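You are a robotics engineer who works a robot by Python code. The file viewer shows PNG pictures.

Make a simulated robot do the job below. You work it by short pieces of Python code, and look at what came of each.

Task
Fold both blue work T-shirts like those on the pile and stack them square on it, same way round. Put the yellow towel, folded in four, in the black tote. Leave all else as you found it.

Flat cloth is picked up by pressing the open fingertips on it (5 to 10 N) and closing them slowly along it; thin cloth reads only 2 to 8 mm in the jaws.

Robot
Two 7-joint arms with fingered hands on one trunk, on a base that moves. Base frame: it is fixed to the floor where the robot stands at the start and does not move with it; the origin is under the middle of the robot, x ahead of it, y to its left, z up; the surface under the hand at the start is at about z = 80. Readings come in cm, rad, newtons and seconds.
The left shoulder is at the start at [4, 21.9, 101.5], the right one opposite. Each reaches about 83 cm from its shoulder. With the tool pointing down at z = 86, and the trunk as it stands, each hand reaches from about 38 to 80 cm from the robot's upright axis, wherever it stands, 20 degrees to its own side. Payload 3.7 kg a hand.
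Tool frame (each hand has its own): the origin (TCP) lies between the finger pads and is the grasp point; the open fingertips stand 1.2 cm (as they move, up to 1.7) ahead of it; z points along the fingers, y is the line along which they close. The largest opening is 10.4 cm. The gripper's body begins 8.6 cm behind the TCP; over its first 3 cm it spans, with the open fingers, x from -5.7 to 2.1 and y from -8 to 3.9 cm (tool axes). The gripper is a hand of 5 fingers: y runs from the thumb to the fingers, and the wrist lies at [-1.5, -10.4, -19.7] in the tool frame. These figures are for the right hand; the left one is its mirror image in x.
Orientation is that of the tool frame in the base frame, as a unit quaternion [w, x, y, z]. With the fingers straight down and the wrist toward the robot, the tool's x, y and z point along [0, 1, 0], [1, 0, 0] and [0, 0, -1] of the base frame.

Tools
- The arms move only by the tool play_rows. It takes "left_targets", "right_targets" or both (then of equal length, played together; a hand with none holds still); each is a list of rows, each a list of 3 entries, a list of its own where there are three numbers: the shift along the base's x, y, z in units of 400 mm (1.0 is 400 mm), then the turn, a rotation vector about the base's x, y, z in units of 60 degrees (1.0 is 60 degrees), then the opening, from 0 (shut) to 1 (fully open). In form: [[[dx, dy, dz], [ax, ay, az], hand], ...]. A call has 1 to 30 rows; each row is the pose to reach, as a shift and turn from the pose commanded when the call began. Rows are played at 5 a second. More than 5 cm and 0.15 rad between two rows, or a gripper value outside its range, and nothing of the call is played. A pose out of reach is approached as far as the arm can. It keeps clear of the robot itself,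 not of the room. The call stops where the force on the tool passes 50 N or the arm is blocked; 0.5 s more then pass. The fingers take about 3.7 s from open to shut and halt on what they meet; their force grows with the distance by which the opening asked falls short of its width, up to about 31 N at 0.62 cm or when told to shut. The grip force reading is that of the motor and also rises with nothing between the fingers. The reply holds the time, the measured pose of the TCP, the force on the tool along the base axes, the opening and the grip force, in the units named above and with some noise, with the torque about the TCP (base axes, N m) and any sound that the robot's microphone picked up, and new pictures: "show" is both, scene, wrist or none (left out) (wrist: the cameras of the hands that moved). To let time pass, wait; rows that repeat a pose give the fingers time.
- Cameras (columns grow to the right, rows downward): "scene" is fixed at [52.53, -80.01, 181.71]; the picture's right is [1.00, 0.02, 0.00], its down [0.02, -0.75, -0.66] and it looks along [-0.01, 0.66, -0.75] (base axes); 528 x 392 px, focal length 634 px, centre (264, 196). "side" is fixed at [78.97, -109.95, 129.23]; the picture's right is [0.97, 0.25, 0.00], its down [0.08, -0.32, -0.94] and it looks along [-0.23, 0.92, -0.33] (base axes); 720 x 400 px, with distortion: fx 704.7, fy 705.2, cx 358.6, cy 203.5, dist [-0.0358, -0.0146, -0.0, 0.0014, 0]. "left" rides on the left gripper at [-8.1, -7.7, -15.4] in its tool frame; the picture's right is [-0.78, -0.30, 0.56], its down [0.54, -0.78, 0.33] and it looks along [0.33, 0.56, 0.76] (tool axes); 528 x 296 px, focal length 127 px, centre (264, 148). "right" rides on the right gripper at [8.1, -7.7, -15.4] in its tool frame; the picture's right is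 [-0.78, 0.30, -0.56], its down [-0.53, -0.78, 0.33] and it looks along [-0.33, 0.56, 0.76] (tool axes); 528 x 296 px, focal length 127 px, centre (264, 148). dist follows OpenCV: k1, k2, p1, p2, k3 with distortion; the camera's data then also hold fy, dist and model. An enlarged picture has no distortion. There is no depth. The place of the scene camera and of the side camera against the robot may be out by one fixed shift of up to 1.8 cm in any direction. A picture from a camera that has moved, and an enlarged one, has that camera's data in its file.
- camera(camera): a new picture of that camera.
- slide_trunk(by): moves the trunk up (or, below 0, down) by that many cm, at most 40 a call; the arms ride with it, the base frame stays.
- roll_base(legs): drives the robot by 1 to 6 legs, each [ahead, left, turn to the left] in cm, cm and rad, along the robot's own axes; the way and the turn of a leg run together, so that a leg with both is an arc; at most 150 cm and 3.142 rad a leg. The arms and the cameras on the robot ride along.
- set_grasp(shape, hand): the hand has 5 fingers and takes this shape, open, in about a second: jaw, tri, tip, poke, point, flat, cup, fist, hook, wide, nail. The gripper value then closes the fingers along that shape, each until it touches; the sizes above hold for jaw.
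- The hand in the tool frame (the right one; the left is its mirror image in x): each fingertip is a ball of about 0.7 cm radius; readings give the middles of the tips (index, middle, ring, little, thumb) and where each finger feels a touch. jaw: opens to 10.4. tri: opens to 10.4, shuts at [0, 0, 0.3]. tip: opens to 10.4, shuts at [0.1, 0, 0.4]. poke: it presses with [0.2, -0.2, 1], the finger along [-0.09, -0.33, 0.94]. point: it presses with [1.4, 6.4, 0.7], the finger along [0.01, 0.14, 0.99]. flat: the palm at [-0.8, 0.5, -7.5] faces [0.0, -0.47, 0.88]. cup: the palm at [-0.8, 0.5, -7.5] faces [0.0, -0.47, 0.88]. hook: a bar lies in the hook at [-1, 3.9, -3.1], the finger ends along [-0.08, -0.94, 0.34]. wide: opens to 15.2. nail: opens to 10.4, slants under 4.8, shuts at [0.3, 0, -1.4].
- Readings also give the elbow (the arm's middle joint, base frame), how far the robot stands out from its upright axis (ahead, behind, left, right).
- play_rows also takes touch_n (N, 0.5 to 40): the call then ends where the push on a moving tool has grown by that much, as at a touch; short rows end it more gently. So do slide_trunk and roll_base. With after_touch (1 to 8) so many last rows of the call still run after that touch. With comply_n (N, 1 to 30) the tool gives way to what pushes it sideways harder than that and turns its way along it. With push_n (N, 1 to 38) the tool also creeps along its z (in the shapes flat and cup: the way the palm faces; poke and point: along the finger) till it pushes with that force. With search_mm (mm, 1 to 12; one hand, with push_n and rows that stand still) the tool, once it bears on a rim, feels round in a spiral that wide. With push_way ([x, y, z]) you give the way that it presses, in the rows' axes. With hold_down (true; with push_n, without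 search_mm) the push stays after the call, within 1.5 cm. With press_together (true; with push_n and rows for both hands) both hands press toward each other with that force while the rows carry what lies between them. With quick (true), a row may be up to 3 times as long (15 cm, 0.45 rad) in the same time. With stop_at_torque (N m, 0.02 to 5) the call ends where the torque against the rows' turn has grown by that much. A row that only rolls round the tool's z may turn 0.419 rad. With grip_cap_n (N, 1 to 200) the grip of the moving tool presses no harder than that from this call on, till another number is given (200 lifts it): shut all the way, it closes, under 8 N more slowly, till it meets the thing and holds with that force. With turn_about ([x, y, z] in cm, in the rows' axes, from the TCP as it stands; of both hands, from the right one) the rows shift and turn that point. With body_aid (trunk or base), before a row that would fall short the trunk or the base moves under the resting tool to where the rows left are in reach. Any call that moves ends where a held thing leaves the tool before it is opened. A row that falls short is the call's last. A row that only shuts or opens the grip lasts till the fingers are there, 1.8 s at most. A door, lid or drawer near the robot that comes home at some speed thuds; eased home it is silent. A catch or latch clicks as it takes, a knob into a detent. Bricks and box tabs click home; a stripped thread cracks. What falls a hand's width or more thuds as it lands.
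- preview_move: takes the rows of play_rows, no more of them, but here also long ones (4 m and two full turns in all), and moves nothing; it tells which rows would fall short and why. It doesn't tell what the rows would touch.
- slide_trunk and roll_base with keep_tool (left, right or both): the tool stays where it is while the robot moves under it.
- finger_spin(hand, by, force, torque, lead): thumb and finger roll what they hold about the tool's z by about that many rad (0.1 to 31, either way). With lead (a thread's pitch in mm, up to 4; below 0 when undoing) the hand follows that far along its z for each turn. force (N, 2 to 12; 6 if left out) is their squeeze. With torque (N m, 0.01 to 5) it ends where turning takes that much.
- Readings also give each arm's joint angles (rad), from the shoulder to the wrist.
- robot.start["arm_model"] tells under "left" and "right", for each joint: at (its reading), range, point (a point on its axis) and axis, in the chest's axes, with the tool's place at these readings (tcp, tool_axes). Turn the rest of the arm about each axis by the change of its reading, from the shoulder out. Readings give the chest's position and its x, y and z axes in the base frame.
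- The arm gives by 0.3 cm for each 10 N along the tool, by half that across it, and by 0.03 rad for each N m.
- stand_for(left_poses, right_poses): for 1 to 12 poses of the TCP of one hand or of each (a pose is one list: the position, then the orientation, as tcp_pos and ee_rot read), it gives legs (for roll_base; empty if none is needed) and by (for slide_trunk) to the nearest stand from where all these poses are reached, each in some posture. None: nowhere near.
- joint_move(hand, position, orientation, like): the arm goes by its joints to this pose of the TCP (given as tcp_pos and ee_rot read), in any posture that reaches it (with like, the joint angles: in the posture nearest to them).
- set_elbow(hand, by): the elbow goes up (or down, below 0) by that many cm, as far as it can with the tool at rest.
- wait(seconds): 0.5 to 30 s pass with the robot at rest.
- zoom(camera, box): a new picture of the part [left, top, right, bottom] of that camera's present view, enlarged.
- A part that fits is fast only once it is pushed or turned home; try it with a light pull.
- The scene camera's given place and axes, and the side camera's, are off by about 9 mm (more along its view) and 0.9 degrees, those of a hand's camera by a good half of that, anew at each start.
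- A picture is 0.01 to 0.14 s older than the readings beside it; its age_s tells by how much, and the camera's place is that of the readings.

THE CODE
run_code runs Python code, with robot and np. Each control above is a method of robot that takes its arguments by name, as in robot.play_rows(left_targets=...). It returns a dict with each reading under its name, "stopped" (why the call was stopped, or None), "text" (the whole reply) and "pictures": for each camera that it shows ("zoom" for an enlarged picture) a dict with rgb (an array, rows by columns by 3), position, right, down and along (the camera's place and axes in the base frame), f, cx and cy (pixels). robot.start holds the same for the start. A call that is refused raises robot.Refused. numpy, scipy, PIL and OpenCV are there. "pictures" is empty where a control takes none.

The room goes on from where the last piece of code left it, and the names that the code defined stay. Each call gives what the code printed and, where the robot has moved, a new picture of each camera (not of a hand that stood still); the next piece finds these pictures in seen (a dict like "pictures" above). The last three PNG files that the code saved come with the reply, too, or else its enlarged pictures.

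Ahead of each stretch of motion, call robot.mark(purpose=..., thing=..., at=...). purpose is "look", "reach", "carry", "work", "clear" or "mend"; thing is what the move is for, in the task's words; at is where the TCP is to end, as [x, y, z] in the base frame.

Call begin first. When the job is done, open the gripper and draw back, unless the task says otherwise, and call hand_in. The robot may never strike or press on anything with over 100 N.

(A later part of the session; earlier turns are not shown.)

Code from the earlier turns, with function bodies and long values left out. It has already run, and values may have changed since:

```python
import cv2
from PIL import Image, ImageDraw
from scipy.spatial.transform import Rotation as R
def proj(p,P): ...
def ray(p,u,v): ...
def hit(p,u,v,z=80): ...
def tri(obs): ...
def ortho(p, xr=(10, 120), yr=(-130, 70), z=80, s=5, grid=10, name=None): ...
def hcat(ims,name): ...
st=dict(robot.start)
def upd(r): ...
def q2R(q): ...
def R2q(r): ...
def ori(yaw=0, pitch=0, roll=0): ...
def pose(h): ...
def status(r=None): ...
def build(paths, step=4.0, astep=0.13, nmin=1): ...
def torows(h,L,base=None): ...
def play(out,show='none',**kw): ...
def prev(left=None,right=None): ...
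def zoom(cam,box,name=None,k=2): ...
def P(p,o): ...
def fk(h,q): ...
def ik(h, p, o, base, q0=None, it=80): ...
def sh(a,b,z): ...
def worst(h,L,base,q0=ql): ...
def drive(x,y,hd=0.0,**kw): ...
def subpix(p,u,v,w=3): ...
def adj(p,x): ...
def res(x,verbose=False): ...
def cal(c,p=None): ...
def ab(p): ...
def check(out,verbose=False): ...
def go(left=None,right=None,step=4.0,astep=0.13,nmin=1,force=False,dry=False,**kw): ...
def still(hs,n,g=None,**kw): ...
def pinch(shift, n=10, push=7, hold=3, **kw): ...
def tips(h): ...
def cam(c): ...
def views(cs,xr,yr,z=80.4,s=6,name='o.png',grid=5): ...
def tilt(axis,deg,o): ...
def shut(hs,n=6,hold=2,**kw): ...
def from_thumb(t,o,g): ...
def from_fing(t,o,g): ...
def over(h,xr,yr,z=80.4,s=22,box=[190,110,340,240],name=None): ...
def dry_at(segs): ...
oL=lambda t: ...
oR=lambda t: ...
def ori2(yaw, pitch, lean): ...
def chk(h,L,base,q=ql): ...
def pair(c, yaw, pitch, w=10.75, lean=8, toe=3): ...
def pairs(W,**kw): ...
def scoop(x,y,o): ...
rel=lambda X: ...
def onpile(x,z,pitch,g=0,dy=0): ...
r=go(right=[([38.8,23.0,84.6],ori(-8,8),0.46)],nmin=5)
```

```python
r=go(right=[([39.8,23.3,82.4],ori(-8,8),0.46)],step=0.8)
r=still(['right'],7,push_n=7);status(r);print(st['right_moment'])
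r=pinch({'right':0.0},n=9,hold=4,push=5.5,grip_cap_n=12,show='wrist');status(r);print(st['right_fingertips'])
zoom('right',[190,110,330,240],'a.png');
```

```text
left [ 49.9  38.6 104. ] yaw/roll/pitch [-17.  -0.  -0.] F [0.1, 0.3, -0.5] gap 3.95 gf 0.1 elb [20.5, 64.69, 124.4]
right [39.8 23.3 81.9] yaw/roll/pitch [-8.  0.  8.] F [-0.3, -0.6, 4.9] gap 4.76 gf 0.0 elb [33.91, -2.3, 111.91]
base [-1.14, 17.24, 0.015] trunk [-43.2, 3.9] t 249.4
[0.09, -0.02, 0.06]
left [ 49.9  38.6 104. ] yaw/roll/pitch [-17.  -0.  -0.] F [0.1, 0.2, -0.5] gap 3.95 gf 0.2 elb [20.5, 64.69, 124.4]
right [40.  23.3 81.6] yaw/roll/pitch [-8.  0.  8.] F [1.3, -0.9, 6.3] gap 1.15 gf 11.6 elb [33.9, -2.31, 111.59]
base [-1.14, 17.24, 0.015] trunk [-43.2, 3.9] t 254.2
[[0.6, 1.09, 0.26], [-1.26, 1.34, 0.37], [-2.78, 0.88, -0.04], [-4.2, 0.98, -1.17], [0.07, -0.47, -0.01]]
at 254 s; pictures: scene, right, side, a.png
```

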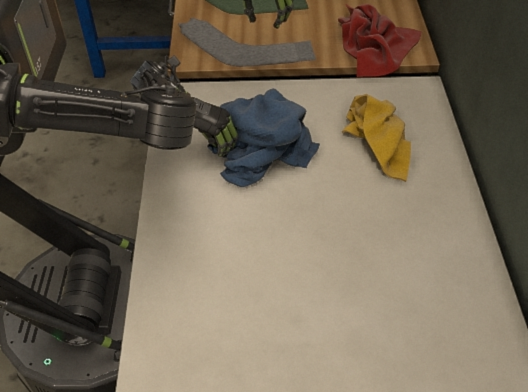

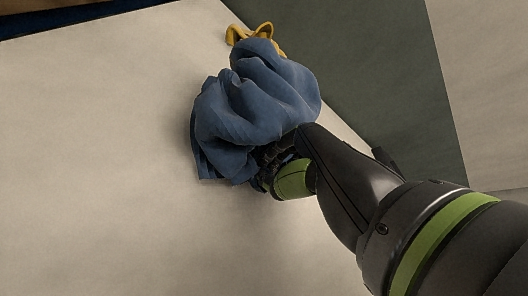

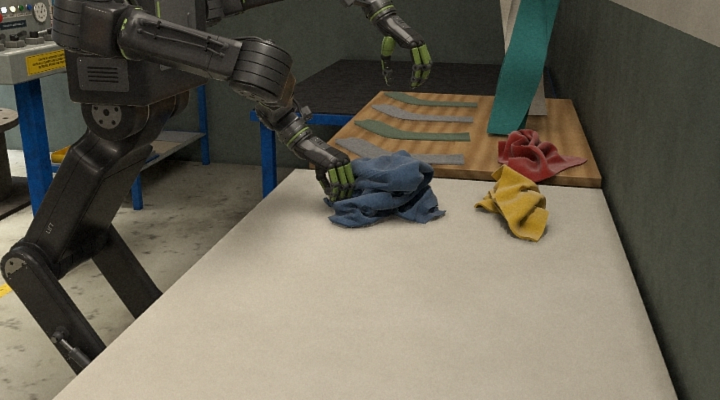

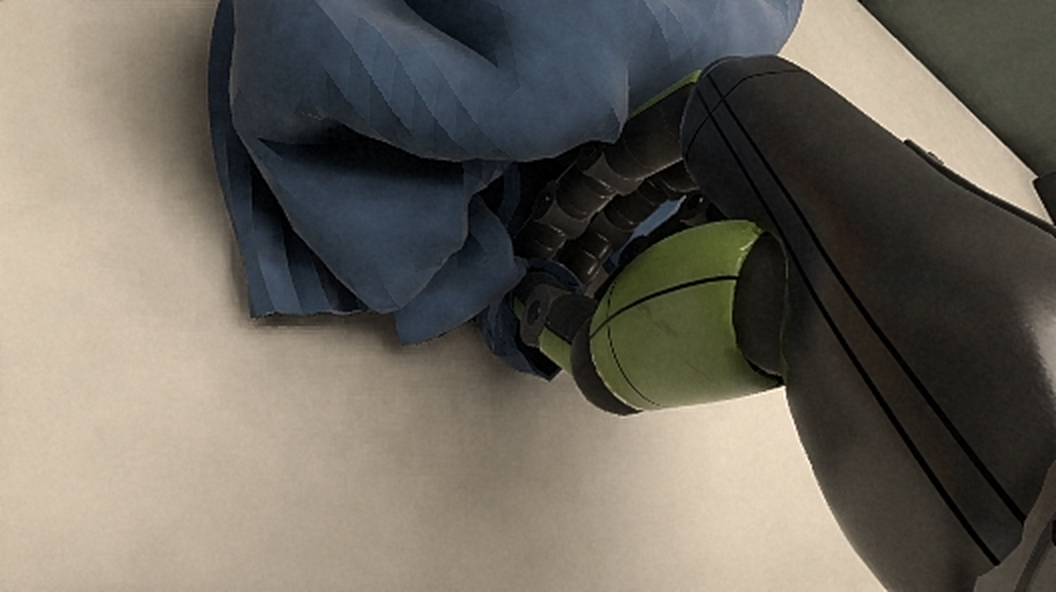

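```python
robot.mark(purpose='work',thing='shake out the crumpled blue T-shirt',at=[52,-8,155])
W=[([39,20,88],ori(-5,8),0),([43,10,104],ori(5,15),0),([49,0,128],ori(10,35),0),([52,-8,156],ori(10,60),0)]
go(right=W,step=3,dry=True)
r=go(right=W[:2],step=2.5,grip_cap_n=10);status(r)
if not r['stopped']:
    r=go(right=W[2:],step=3.2,show='both');status(r)
```

```text
every row is in reach
left [ 49.9  38.6 104. ] yaw/roll/pitch [-17.  -0.  -0.] F [0.0, 0.1, -0.5] gap 3.95 gf 0.0 elb [20.51, 64.81, 124.51]
right [ 42.9  10.  103.8] yaw/roll/pitch [ 5.  0. 14.] F [-0.1, -0.2, -0.2] gap 0.84 gf 9.7 elb [29.33, -21.41, 127.1]
base [-1.14, 17.24, 0.015] trunk [-43.2, 3.9] t 257.0
left [ 50.   38.5 104. ] yaw/roll/pitch [-17.  -0.  -0.] F [0.1, 0.3, -0.3] gap 3.95 gf 0.1 elb [20.5, 64.82, 124.4]
right [ 52.2  -8.1 156. ] yaw/roll/pitch [10. -0. 60.] F [0.1, -0.1, -1.5] gap 0.8 gf 10.5 elb [16.8, -28.59, 135.7]
base [-1.14, 17.24, 0.015] trunk [-43.2, 3.9] t 262.1
at 263 s; pictures: scene, right, side
```

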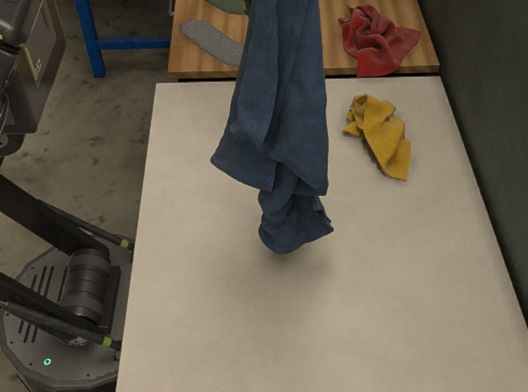

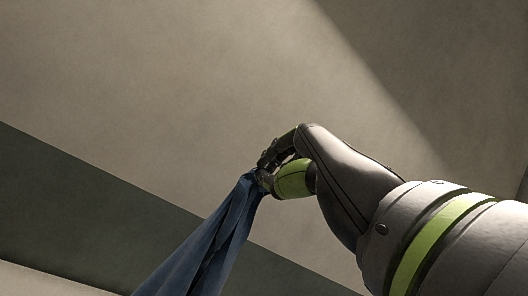

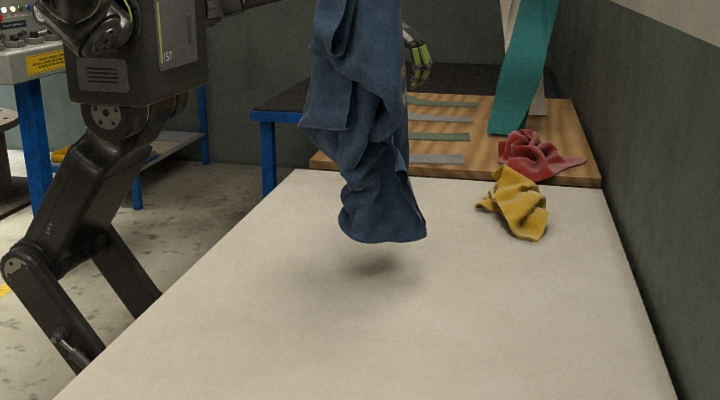

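```python
h1=cal('scene',zoom('scene',[180,0,360,265],'a.png'));h2=cal('side',zoom('side',[270,0,460,255],'b.png'));h3=cam('left');Image.fromarray(h3['rgb']).resize((1056,592),Image.LANCZOS).save('c.png')
```

```text
at 266 s; pictures: a.png, b.png, c.png
```

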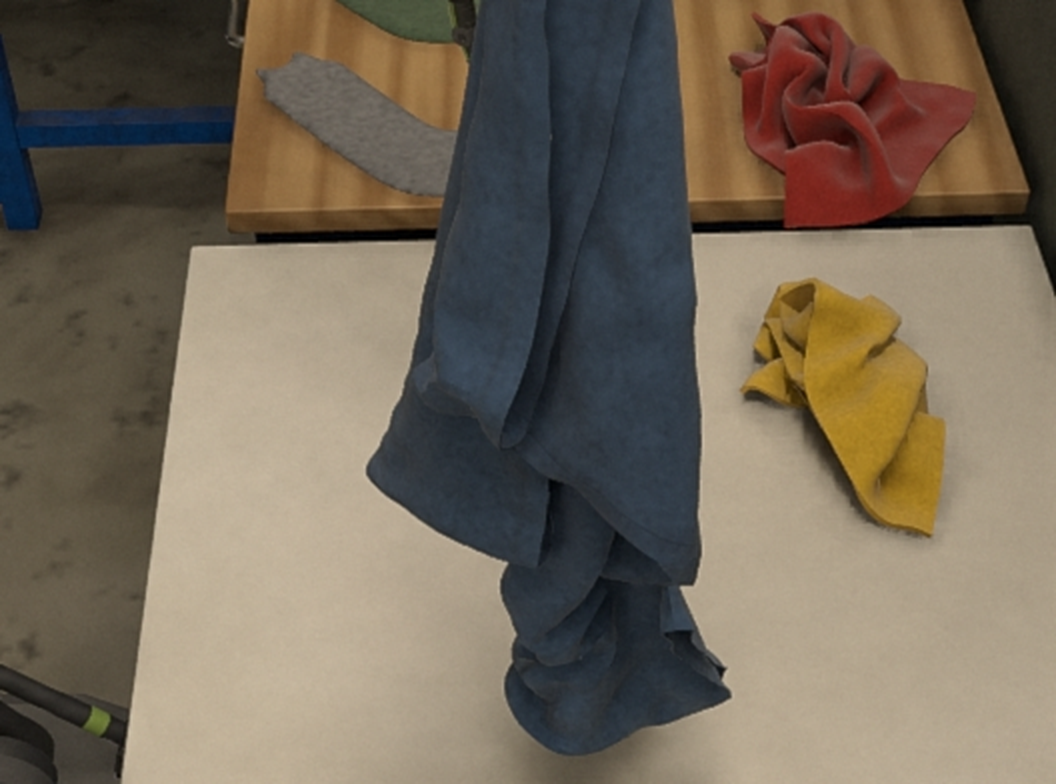

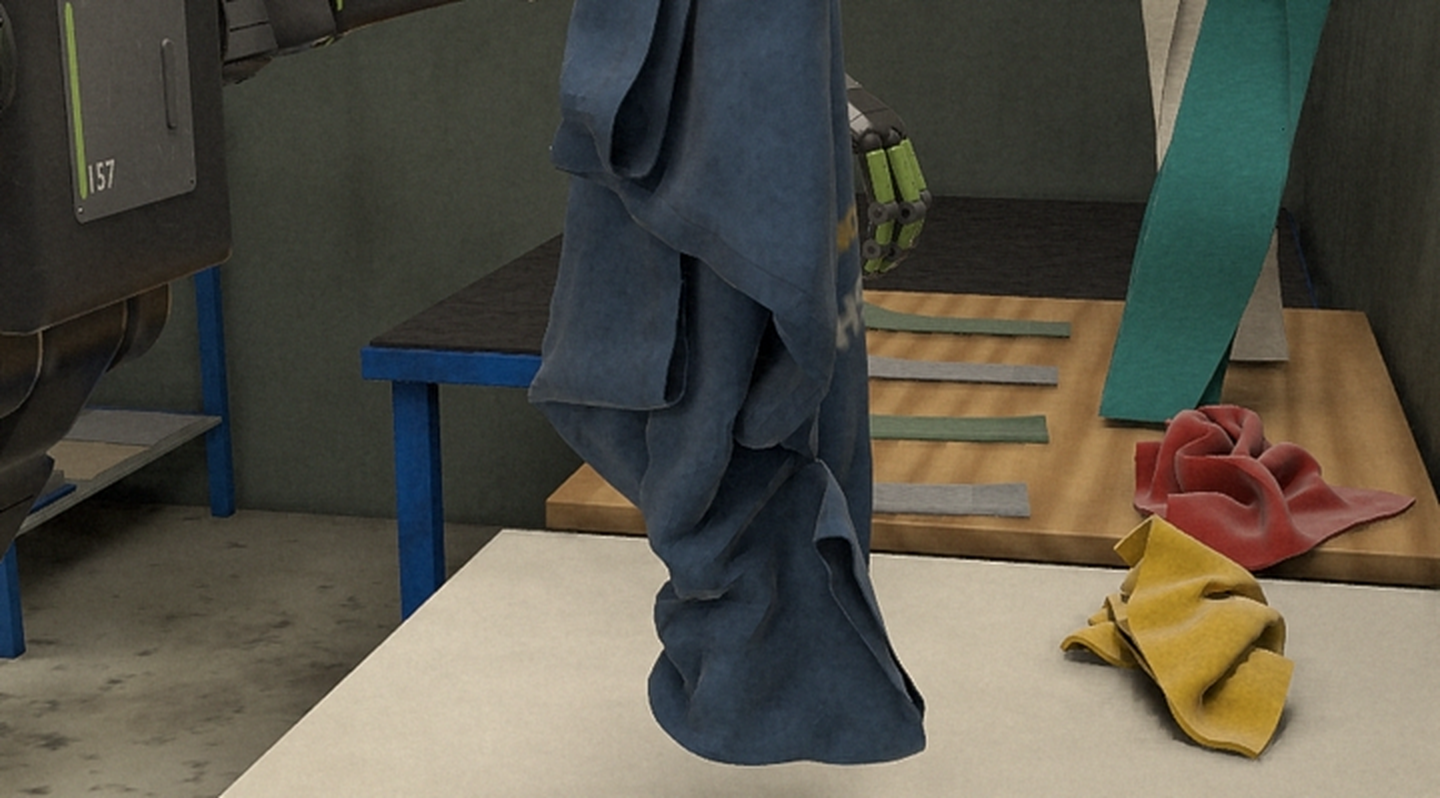

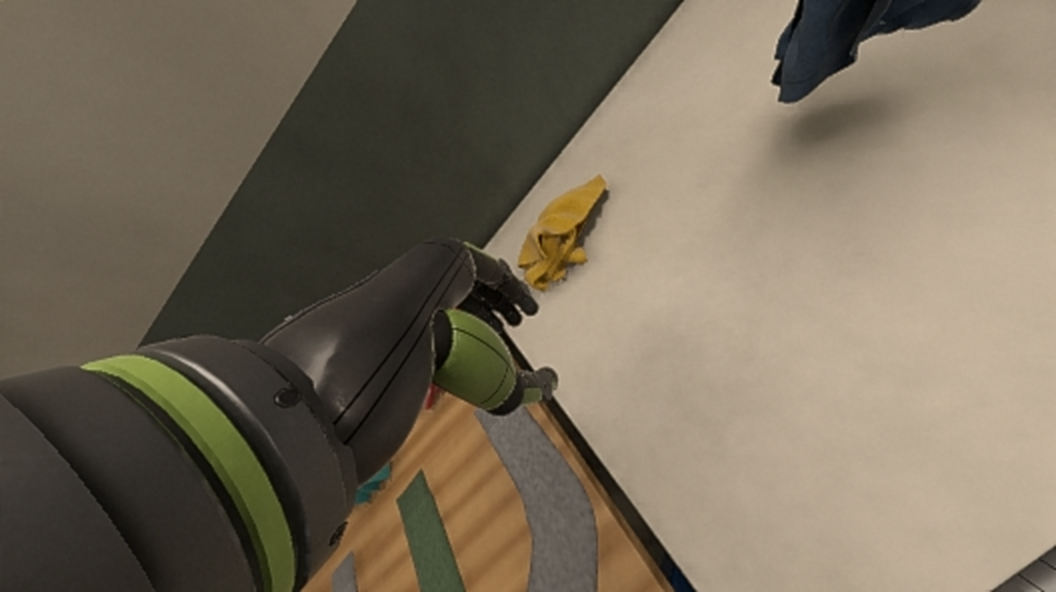

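```python
h1=cal('scene',zoom('scene',[195,90,345,260],'a.png'));h2=cal('side',zoom('side',[290,60,435,250],'b.png'))
sc=cam('scene');sd=cam('side')
for n,a,b in[('sleeve tip',(210.5,162),(299,125)),('cuff low',(273,191),(342,130)),('hem corner',(264,147),(336,55)),('other tip',(333,231),(426,235))]:
    print(n,tri([(sc,*a),(sd,*b)]))
```

```text
sleeve tip (array([ 41.17331007,  -3.66341238, 103.36737259]), [0.15942772048236095, 0.15942772048235554])
cuff low (array([ 51.58424595, -12.44918618, 105.35473681]), [0.3686003749679884, 0.36860037496797887])
hem corner (array([ 50.59184592, -13.23938494, 116.27987361]), [0.019688161914415324, 0.019688161914393775])
other tip (array([63.31417955, -6.20126191, 87.30113718]), [0.03950204347919521, 0.03950204347918392])
at 266 s; pictures: a.png, b.png
```

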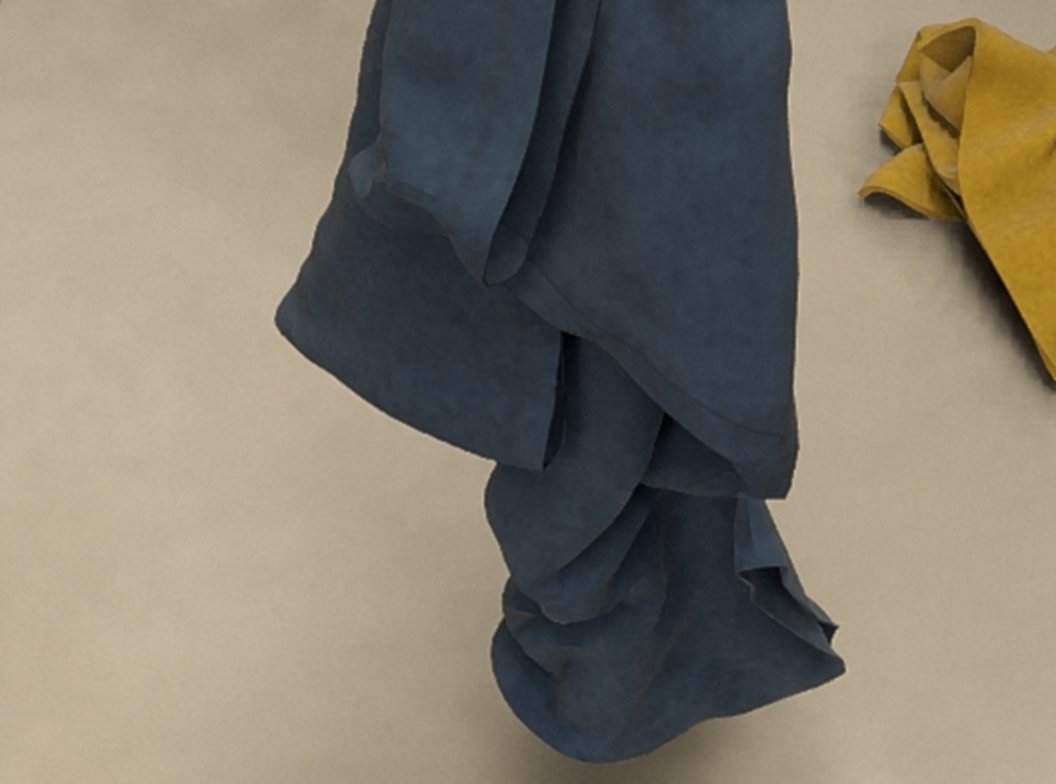

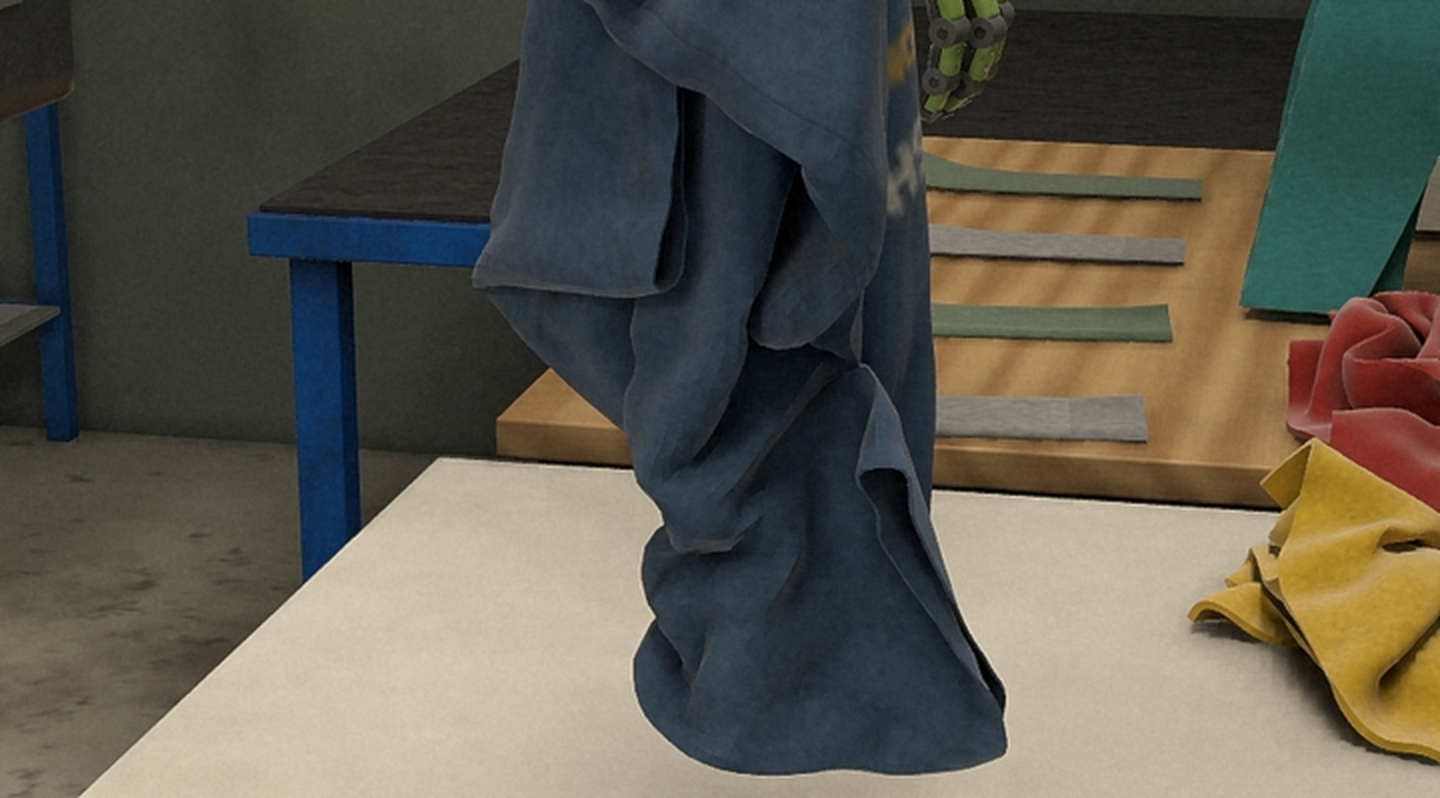

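```python
def frame(z,y):
    z=np.array(z,float);z/=np.linalg.norm(z);y=np.array(y,float);y-=z*(y@z);y/=np.linalg.norm(y)
    return R.from_matrix(np.array([np.cross(y,z),y,z]).T)
def shake(az,down=15):
    a=np.radians(az);d=np.radians(down)
    return frame([np.cos(a)*np.cos(d),np.sin(a)*np.cos(d),-np.sin(d)],[-np.sin(a),np.cos(a),0])
oS=shake(-35,20)
L=[([45,32,105],R.from_rotvec((oS*ori(-17).inv()).as_rotvec()*0.5)*ori(-17),0.5),([41,21,108],oS,0.6)]
Rr=[([55,-1,157],ori(-5,60),0),([57,5,157],ori(-18,60),0)]
robot.mark(purpose='reach',thing='shoulder of the hanging blue T-shirt',at=[50,13,107])
if go(L,Rr,step=2.5,dry=True):
    r=go(L,Rr,step=2.5,show='both');status(r)
```

```text
left hand would fall short: row 10, 11, 12, 13, 14 (row 10: joint 4 at its end (1 is at the shoulder); short by 1.3 cm and 0.087 rad; another posture of the arm reaches the last pose; with body_aid the robot looks for a place from which the rows are in reach)
at 266 s; pictures: scene, side
```

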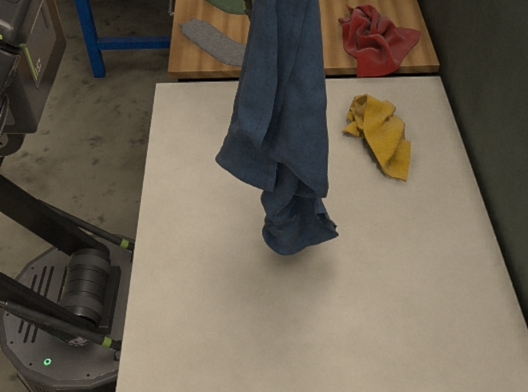

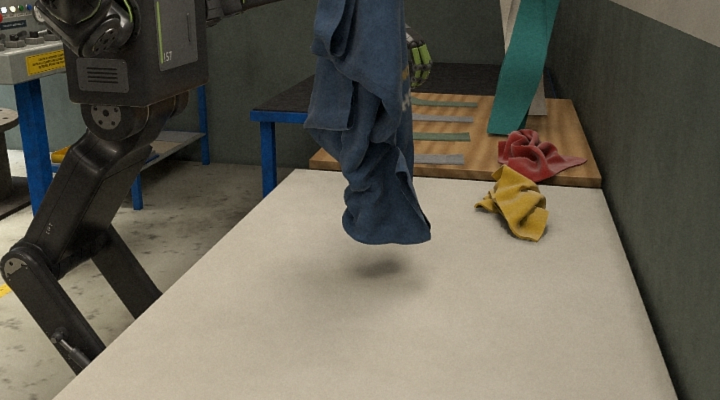

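```python
L=[([49,28,105],R.from_rotvec((oS*ori(-17).inv()).as_rotvec()*0.5)*ori(-17),0.5),([45,14,108],oS,0.6)]
Rr=[([57,-6,157],ori(-5,60),0),([61,-3,157],ori(-18,60),0)]
if go(L,Rr,step=2.5,dry=True):
    r=go(L,Rr,step=2.5,show='none');r=upd(robot.wait(seconds=2));status(r)
    h3=cam('left');Image.fromarray(h3['rgb']).resize((1056,592),Image.LANCZOS).save('c.png')
```

```text
every row is in reach
left [ 45.  14. 108.] yaw/roll/pitch [ 56. -70.  -0.] F [1.6, -0.4, 1.5] gap 6.12 gf 0.0 elb [27.51, 42.0, 100.02]
right [ 60.9  -3.  156.9] yaw/roll/pitch [-18.   0.  60.] F [0.5, -0.3, -0.8] gap 0.8 gf 9.9 elb [22.79, -16.1, 141.89]
base [-1.14, 17.24, 0.015] trunk [-43.2, 3.9] t 272.9
at 273 s; pictures: scene, right, left, side, c.png
```

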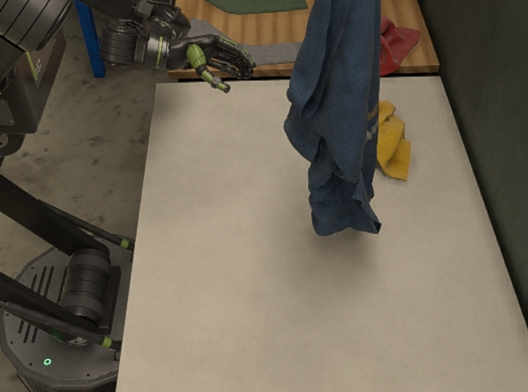

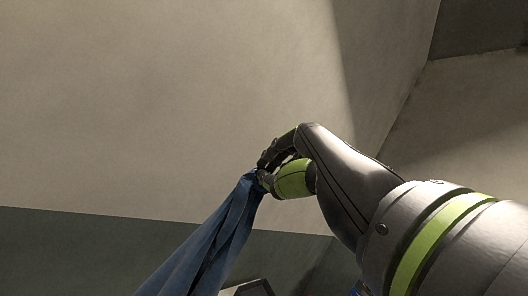

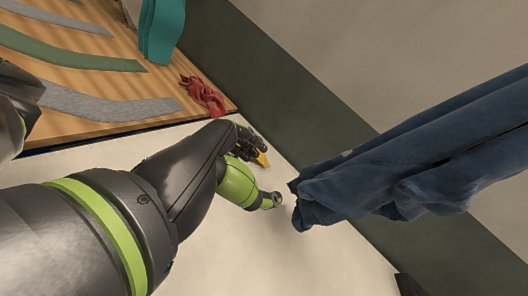

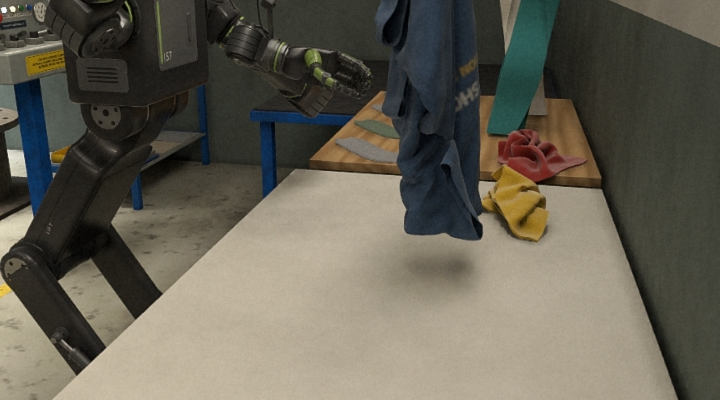

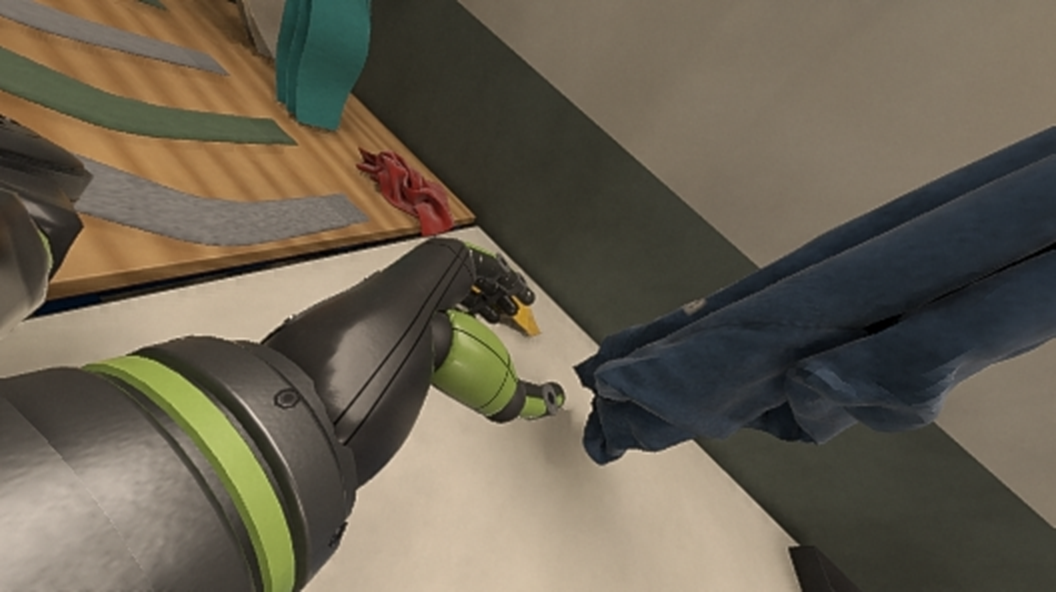

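```python
def upright(p,target,f=700,W=800,H=800,name=None):
    a=np.array(target,float)-p['position'];a/=np.linalg.norm(a)
    rt=np.cross(a,[0,0,1]);rt/=np.linalg.norm(rt);dn=np.cross(a,rt)
    q={'position':p['position'],'right':rt,'down':dn,'along':a,'f':f,'cx':W/2,'cy':H/2}
    u,v=np.meshgrid(np.arange(W)+.5,np.arange(H)+.5)
    P=p['position']+100*(a+((u-W/2)/f)[...,None]*rt+((v-H/2)/f)[...,None]*dn)
    uv=np.nan_to_num(proj(p,P),nan=-10).astype(np.float32)-0.5
    q['rgb']=cv2.remap(np.ascontiguousarray(p['rgb']),uv[...,0],uv[...,1],cv2.INTER_CUBIC)
    if name:bright(q['rgb']).save(name)
    return q
def bright(im,g=0.7): return Image.fromarray((255*(im/255.)**g).astype(np.uint8))
zl=cal('left',zoom('left',[280,110,480,250]))
u1=upright(zl,[56,3,103],f=800,name='a.png')
h1=cal('scene',zoom('scene',[260,60,410,250]));bright(h1['rgb']).resize((1056,784)).save('b.png')
h2=cal('side',zoom('side',[340,30,510,250]));bright(h2['rgb']).resize((1440,800)).save('c.png')
```

```text
at 273 s; pictures: a.png, b.png, c.png
```

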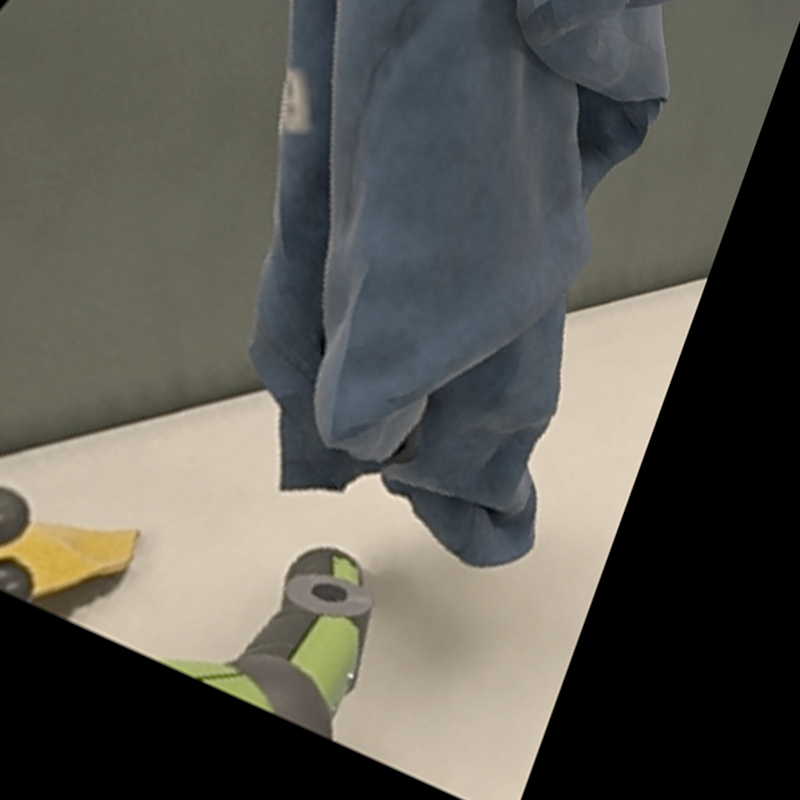

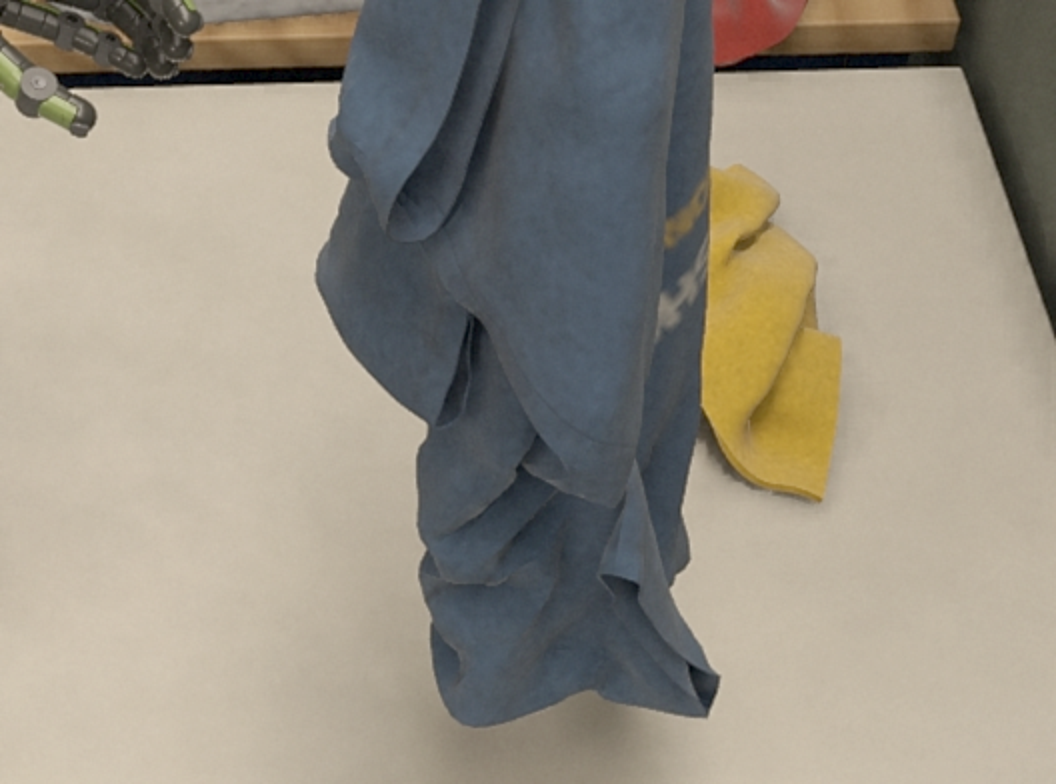

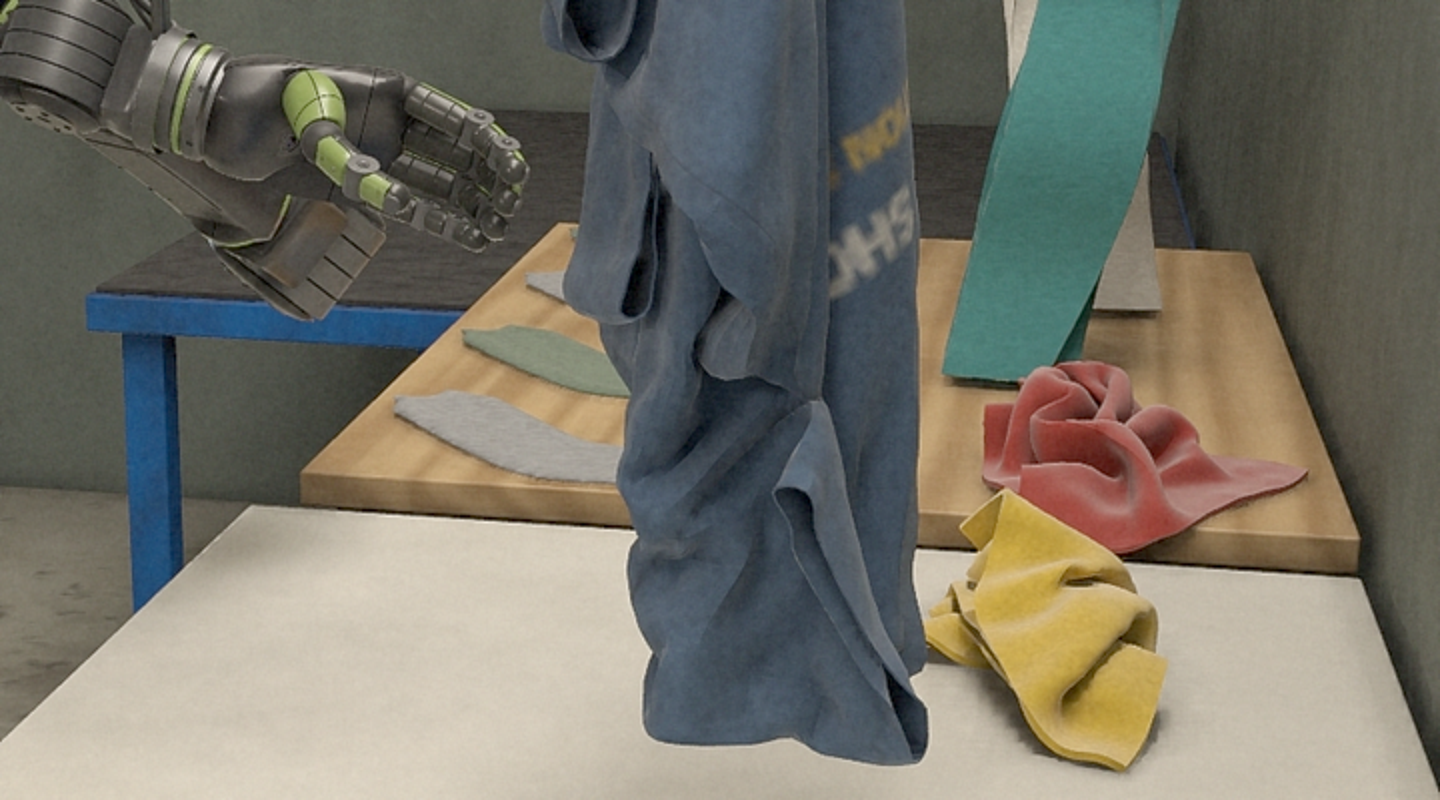

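```python
K,e=tri([(h1,316/2,275/2),(u1,592,255),(h2,563/2,290/2)]);print('kink',K,e)
T,e=tri([(h1,440/2,427/2),(h2,630/2,322/2)]);print('tip',T,e)
for pt in[(330,445),(460,355)]:
    d=ray(u1,*pt);print(pt,[np.round(u1['position']+t*d,1) for t in(26,29,32,35)])
print('cam',u1['position'],np.linalg.norm(K-u1['position']))
print('ridge up',tri([(h1,350/2,180/2),(u1,578,100)]))
```

```text
kink [ 54.09803114  -2.81612586 108.43248948] [1.8047246011306746, 1.2805934267069954, 2.116768847918965]
tip [ 58.75298816  -6.67035663 106.10809889] [0.0820678820522908, 0.08206788205231168]
(330, 445) [array([ 51. ,   7.8, 105.5]), array([ 53.3,   7. , 103.7]), array([ 55.6,   6.2, 102. ]), array([ 57.9,   5.4, 100.2])]
(460, 355) [array([ 50.7,   3.3, 107.9]), array([ 53. ,   2. , 106.4]), array([ 55.2,   0.7, 105. ]), array([ 57.5,  -0.6, 103.5])]
cam [ 31.07323994  14.70874829 120.63083875] 31.401623343549208
ridge up (array([ 54.56950797,  -2.56786349, 114.9164583 ]), [0.5778269123505433, 0.5778269123505331])
at 273 s; pictures: none, as the robot has not moved
```

```python
K2,e=tri([(h1,316/2,275/2),(h2,563/2,290/2)]);print(K2,e,proj(u1,K2),'tip in u1',proj(u1,T))
I=bright(u1['rgb']);D=ImageDraw.Draw(I)
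for (u,v),col in[((316,275),'red'),((350,350),'yellow'),((440,427),'lime')]:
    d=ray(h1,u/2,v/2);pts=[tuple(proj(u1,h1['position']+t*d)) for t in np.arange(95,125,1.0)]
    D.line(pts,fill=col)
for (u,v),col in[((563,290),'orange'),((600,335),'cyan')]:
    d=ray(h2,u/2,v/2);pts=[tuple(proj(u1,h2['position']+t*d)) for t in np.arange(100,128,1.0)]
    D.line(pts,fill=col)
I.save('a.png')
```

```text
[ 53.70272034   3.21489016 105.25644633] [0.050134973736579026, 0.05013497373658112] [421.10136177 380.30678244] tip in u1 [565.80134392 264.9100134 ]
at 273 s; pictures: a.png
```

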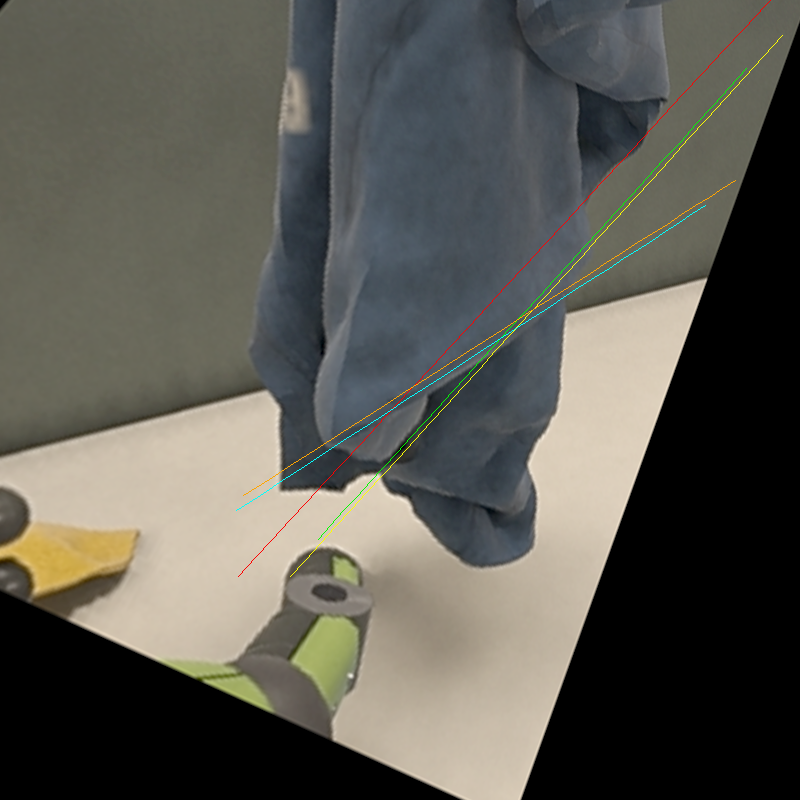

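```python
oS=shake(-52,12)
r=go(left=[([50.8,11.5,106.5],oS,0.62)],step=1.5,astep=0.06);r=upd(robot.wait(seconds=1));status(r)
zl=cal('left',zoom('left',[215,90,415,250]))
u2=upright(zl,[55,6,104],f=700,name='a.png')
h1=cal('scene',zoom('scene',[240,60,390,250]));bright(h1['rgb']).resize((1056,784)).save('b.png')
h2=cal('side',zoom('side',[340,50,470,170]));bright(h2['rgb']).resize((1440,800)).save('c.png')
```

```text
left [ 50.8  11.5 106.5] yaw/roll/pitch [ 38. -78.   0.] F [2.9, -0.6, 1.4] gap 6.44 gf 0.0 elb [26.09, 48.28, 100.29]
right [ 60.9  -2.9 156.9] yaw/roll/pitch [-18.   0.  60.] F [0.3, -0.5, -1.0] gap 0.8 gf 10.3 elb [22.7, -16.09, 141.89]
base [-1.14, 17.24, 0.015] trunk [-43.2, 3.9] t 275.8
at 276 s; pictures: scene, left, side, a.png, b.png, c.png
```

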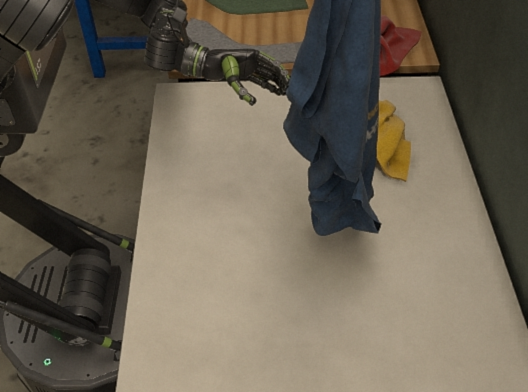

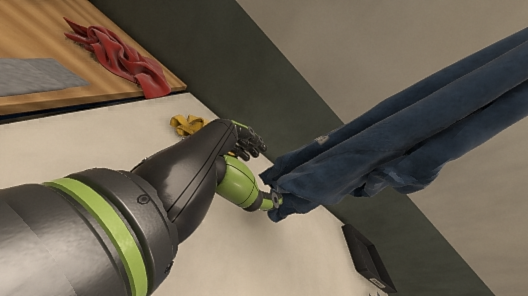

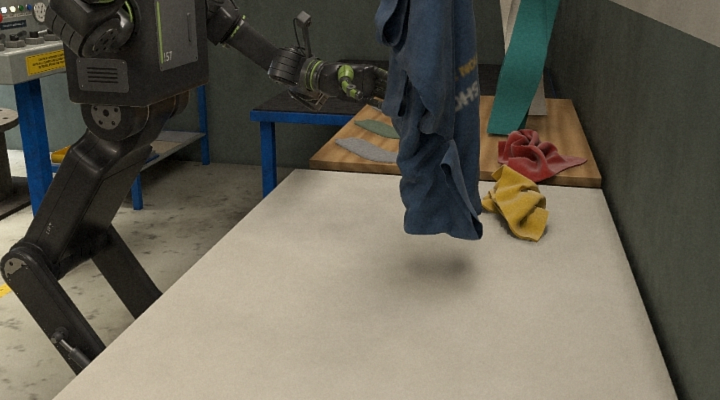

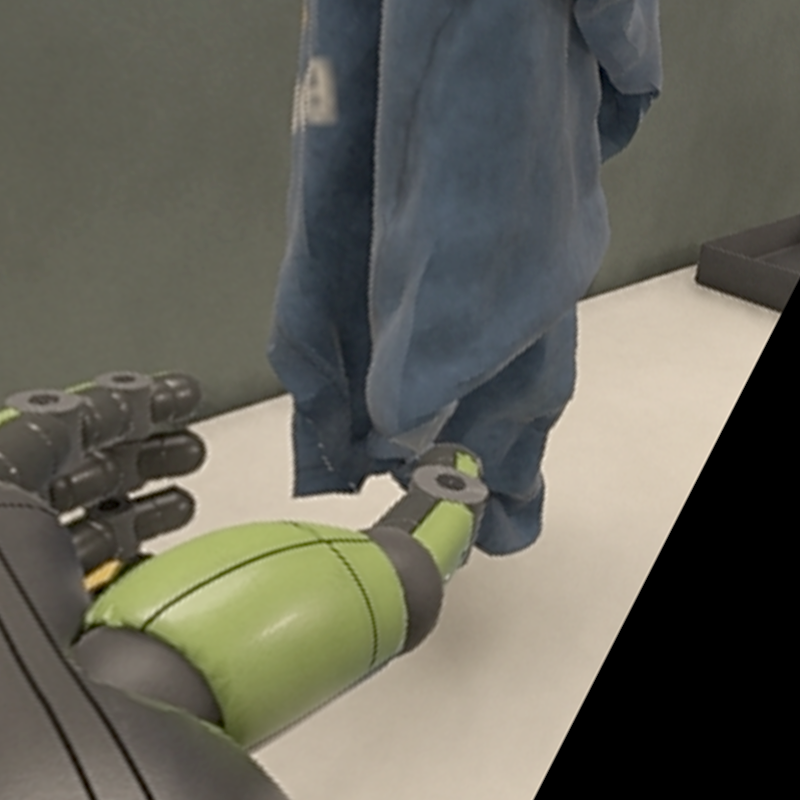

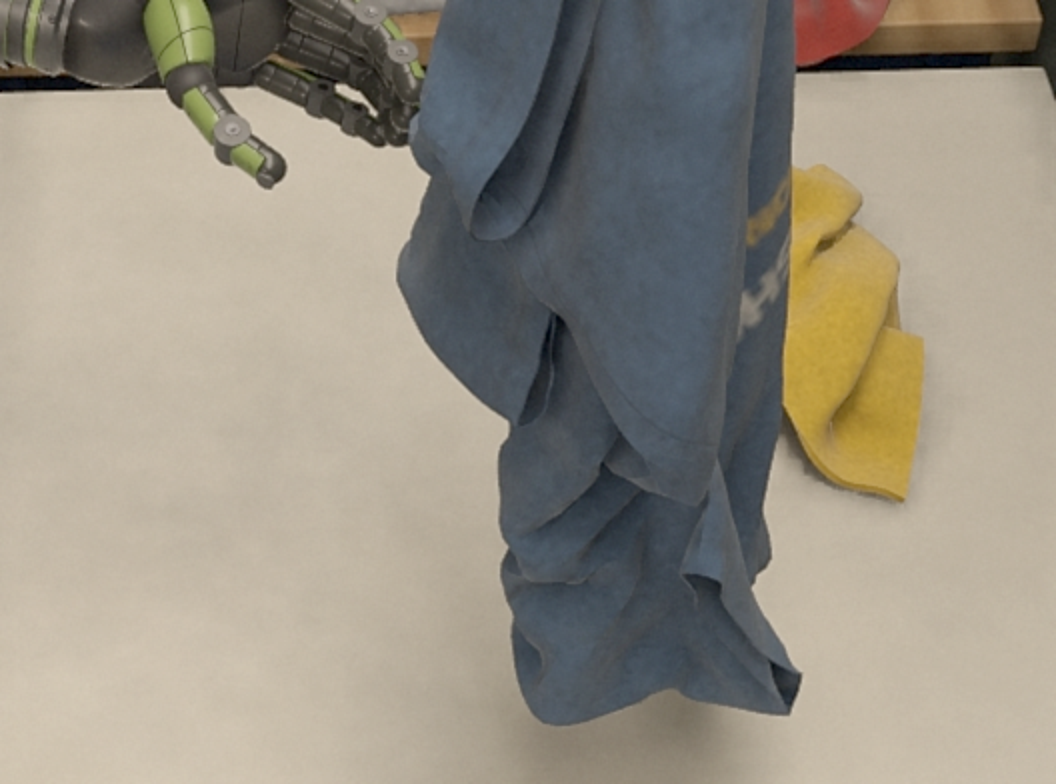

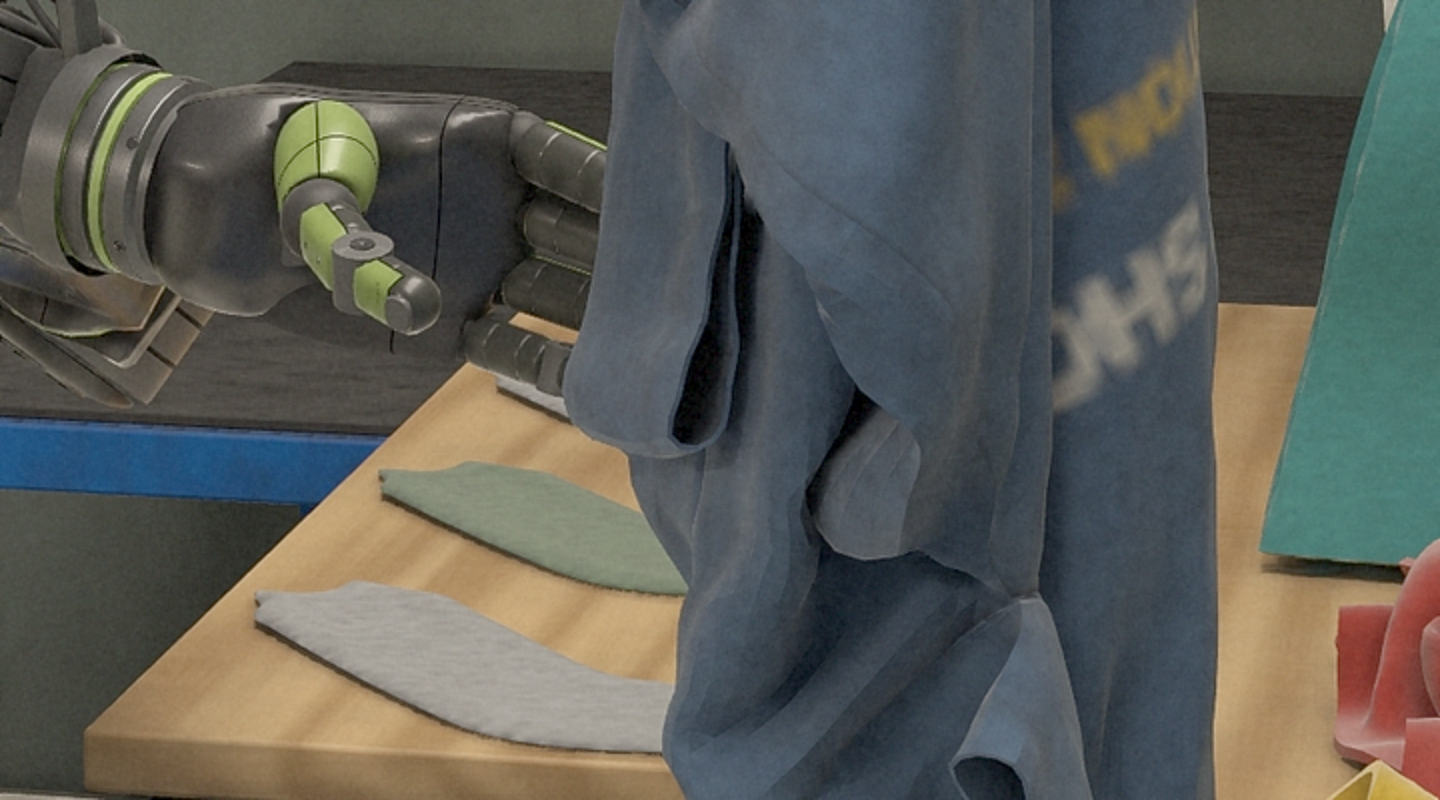

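```python
print('kink',tri([(u1,333,445),(u2,385,432)]))
print('crease top',tri([(u1,366,262),(u2,425,260)]))
print('B',tri([(u1,298,100),(u2,320,92)]))
print('neck pt',tri([(u1,280,490),(u2,295,497)]))
print(np.round(tips('left'),1))
```

```text
kink (array([ 55.96212736,   6.03095816, 101.88294965]), [0.1595501199771703, 0.15955011997718044])
crease top (array([ 56.48464759,   4.08883743, 108.76309088]), [0.2645297271477481, 0.2645297271477388])
B (array([ 65.09591718,   3.53609321, 113.05283801]), [0.02661689323784653, 0.026616893237864078])
neck pt (array([67.80691132,  5.34797518, 90.43980899]), [0.004089961051043317, 0.004089961051009411])
[[ 54.1  13.5 107. ]
 [ 53.9  13.8 105.3]
 [ 53.5  14.4 103.8]
 [ 52.8  15.7 102.5]
 [ 47.8   8.8 106.5]]
at 276 s; pictures: none, as the robot has not moved
```

```python
oS=shake(-63,12)
r=go(left=[([54.3,8.2,105.3],oS,0.62),([56.5,3.7,104.6],oS,0.62)],step=1.3,astep=0.06);status(r)
r=shut(['left'],n=9,hold=3,grip_cap_n=10,show='wrist');status(r);print(st['left_fingertips'])
zl=cal('left',zoom('left',[215,90,415,250]))
u2=upright(zl,[56,4,105],f=600,name='a.png')
```

```text
left [ 56.5   3.7 104.6] yaw/roll/pitch [ 27. -78.   0.] F [3.5, -0.8, 1.0] gap 6.44 gf 0.0 elb [28.81, 43.89, 102.2]
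right [ 60.9  -3.  156.9] yaw/roll/pitch [-18.   0.  60.] F [0.5, -0.4, -1.4] gap 0.8 gf 9.8 elb [22.7, -16.09, 141.89]
base [-1.14, 17.24, 0.015] trunk [-43.2, 3.9] t 278.5
left [ 56.5   3.7 104.7] yaw/roll/pitch [ 27. -78.   0.] F [3.6, -0.8, 1.0] gap 1.15 gf 10.6 elb [28.81, 43.89, 102.2]
right [ 60.9  -3.  156.9] yaw/roll/pitch [-18.   0.  60.] F [0.5, -0.3, -1.5] gap 0.8 gf 10.1 elb [22.7, -16.09, 141.89]
base [-1.14, 17.24, 0.015] trunk [-43.2, 3.9] t 282.7
[[-0.61, 1.15, 0.25], [1.12, 1.3, 0.26], [2.76, 1.02, 0.15], [4.3, 1.16, -1.17], [-0.09, -0.46, 0.06]]
at 283 s; pictures: scene, left, side, a.png
```

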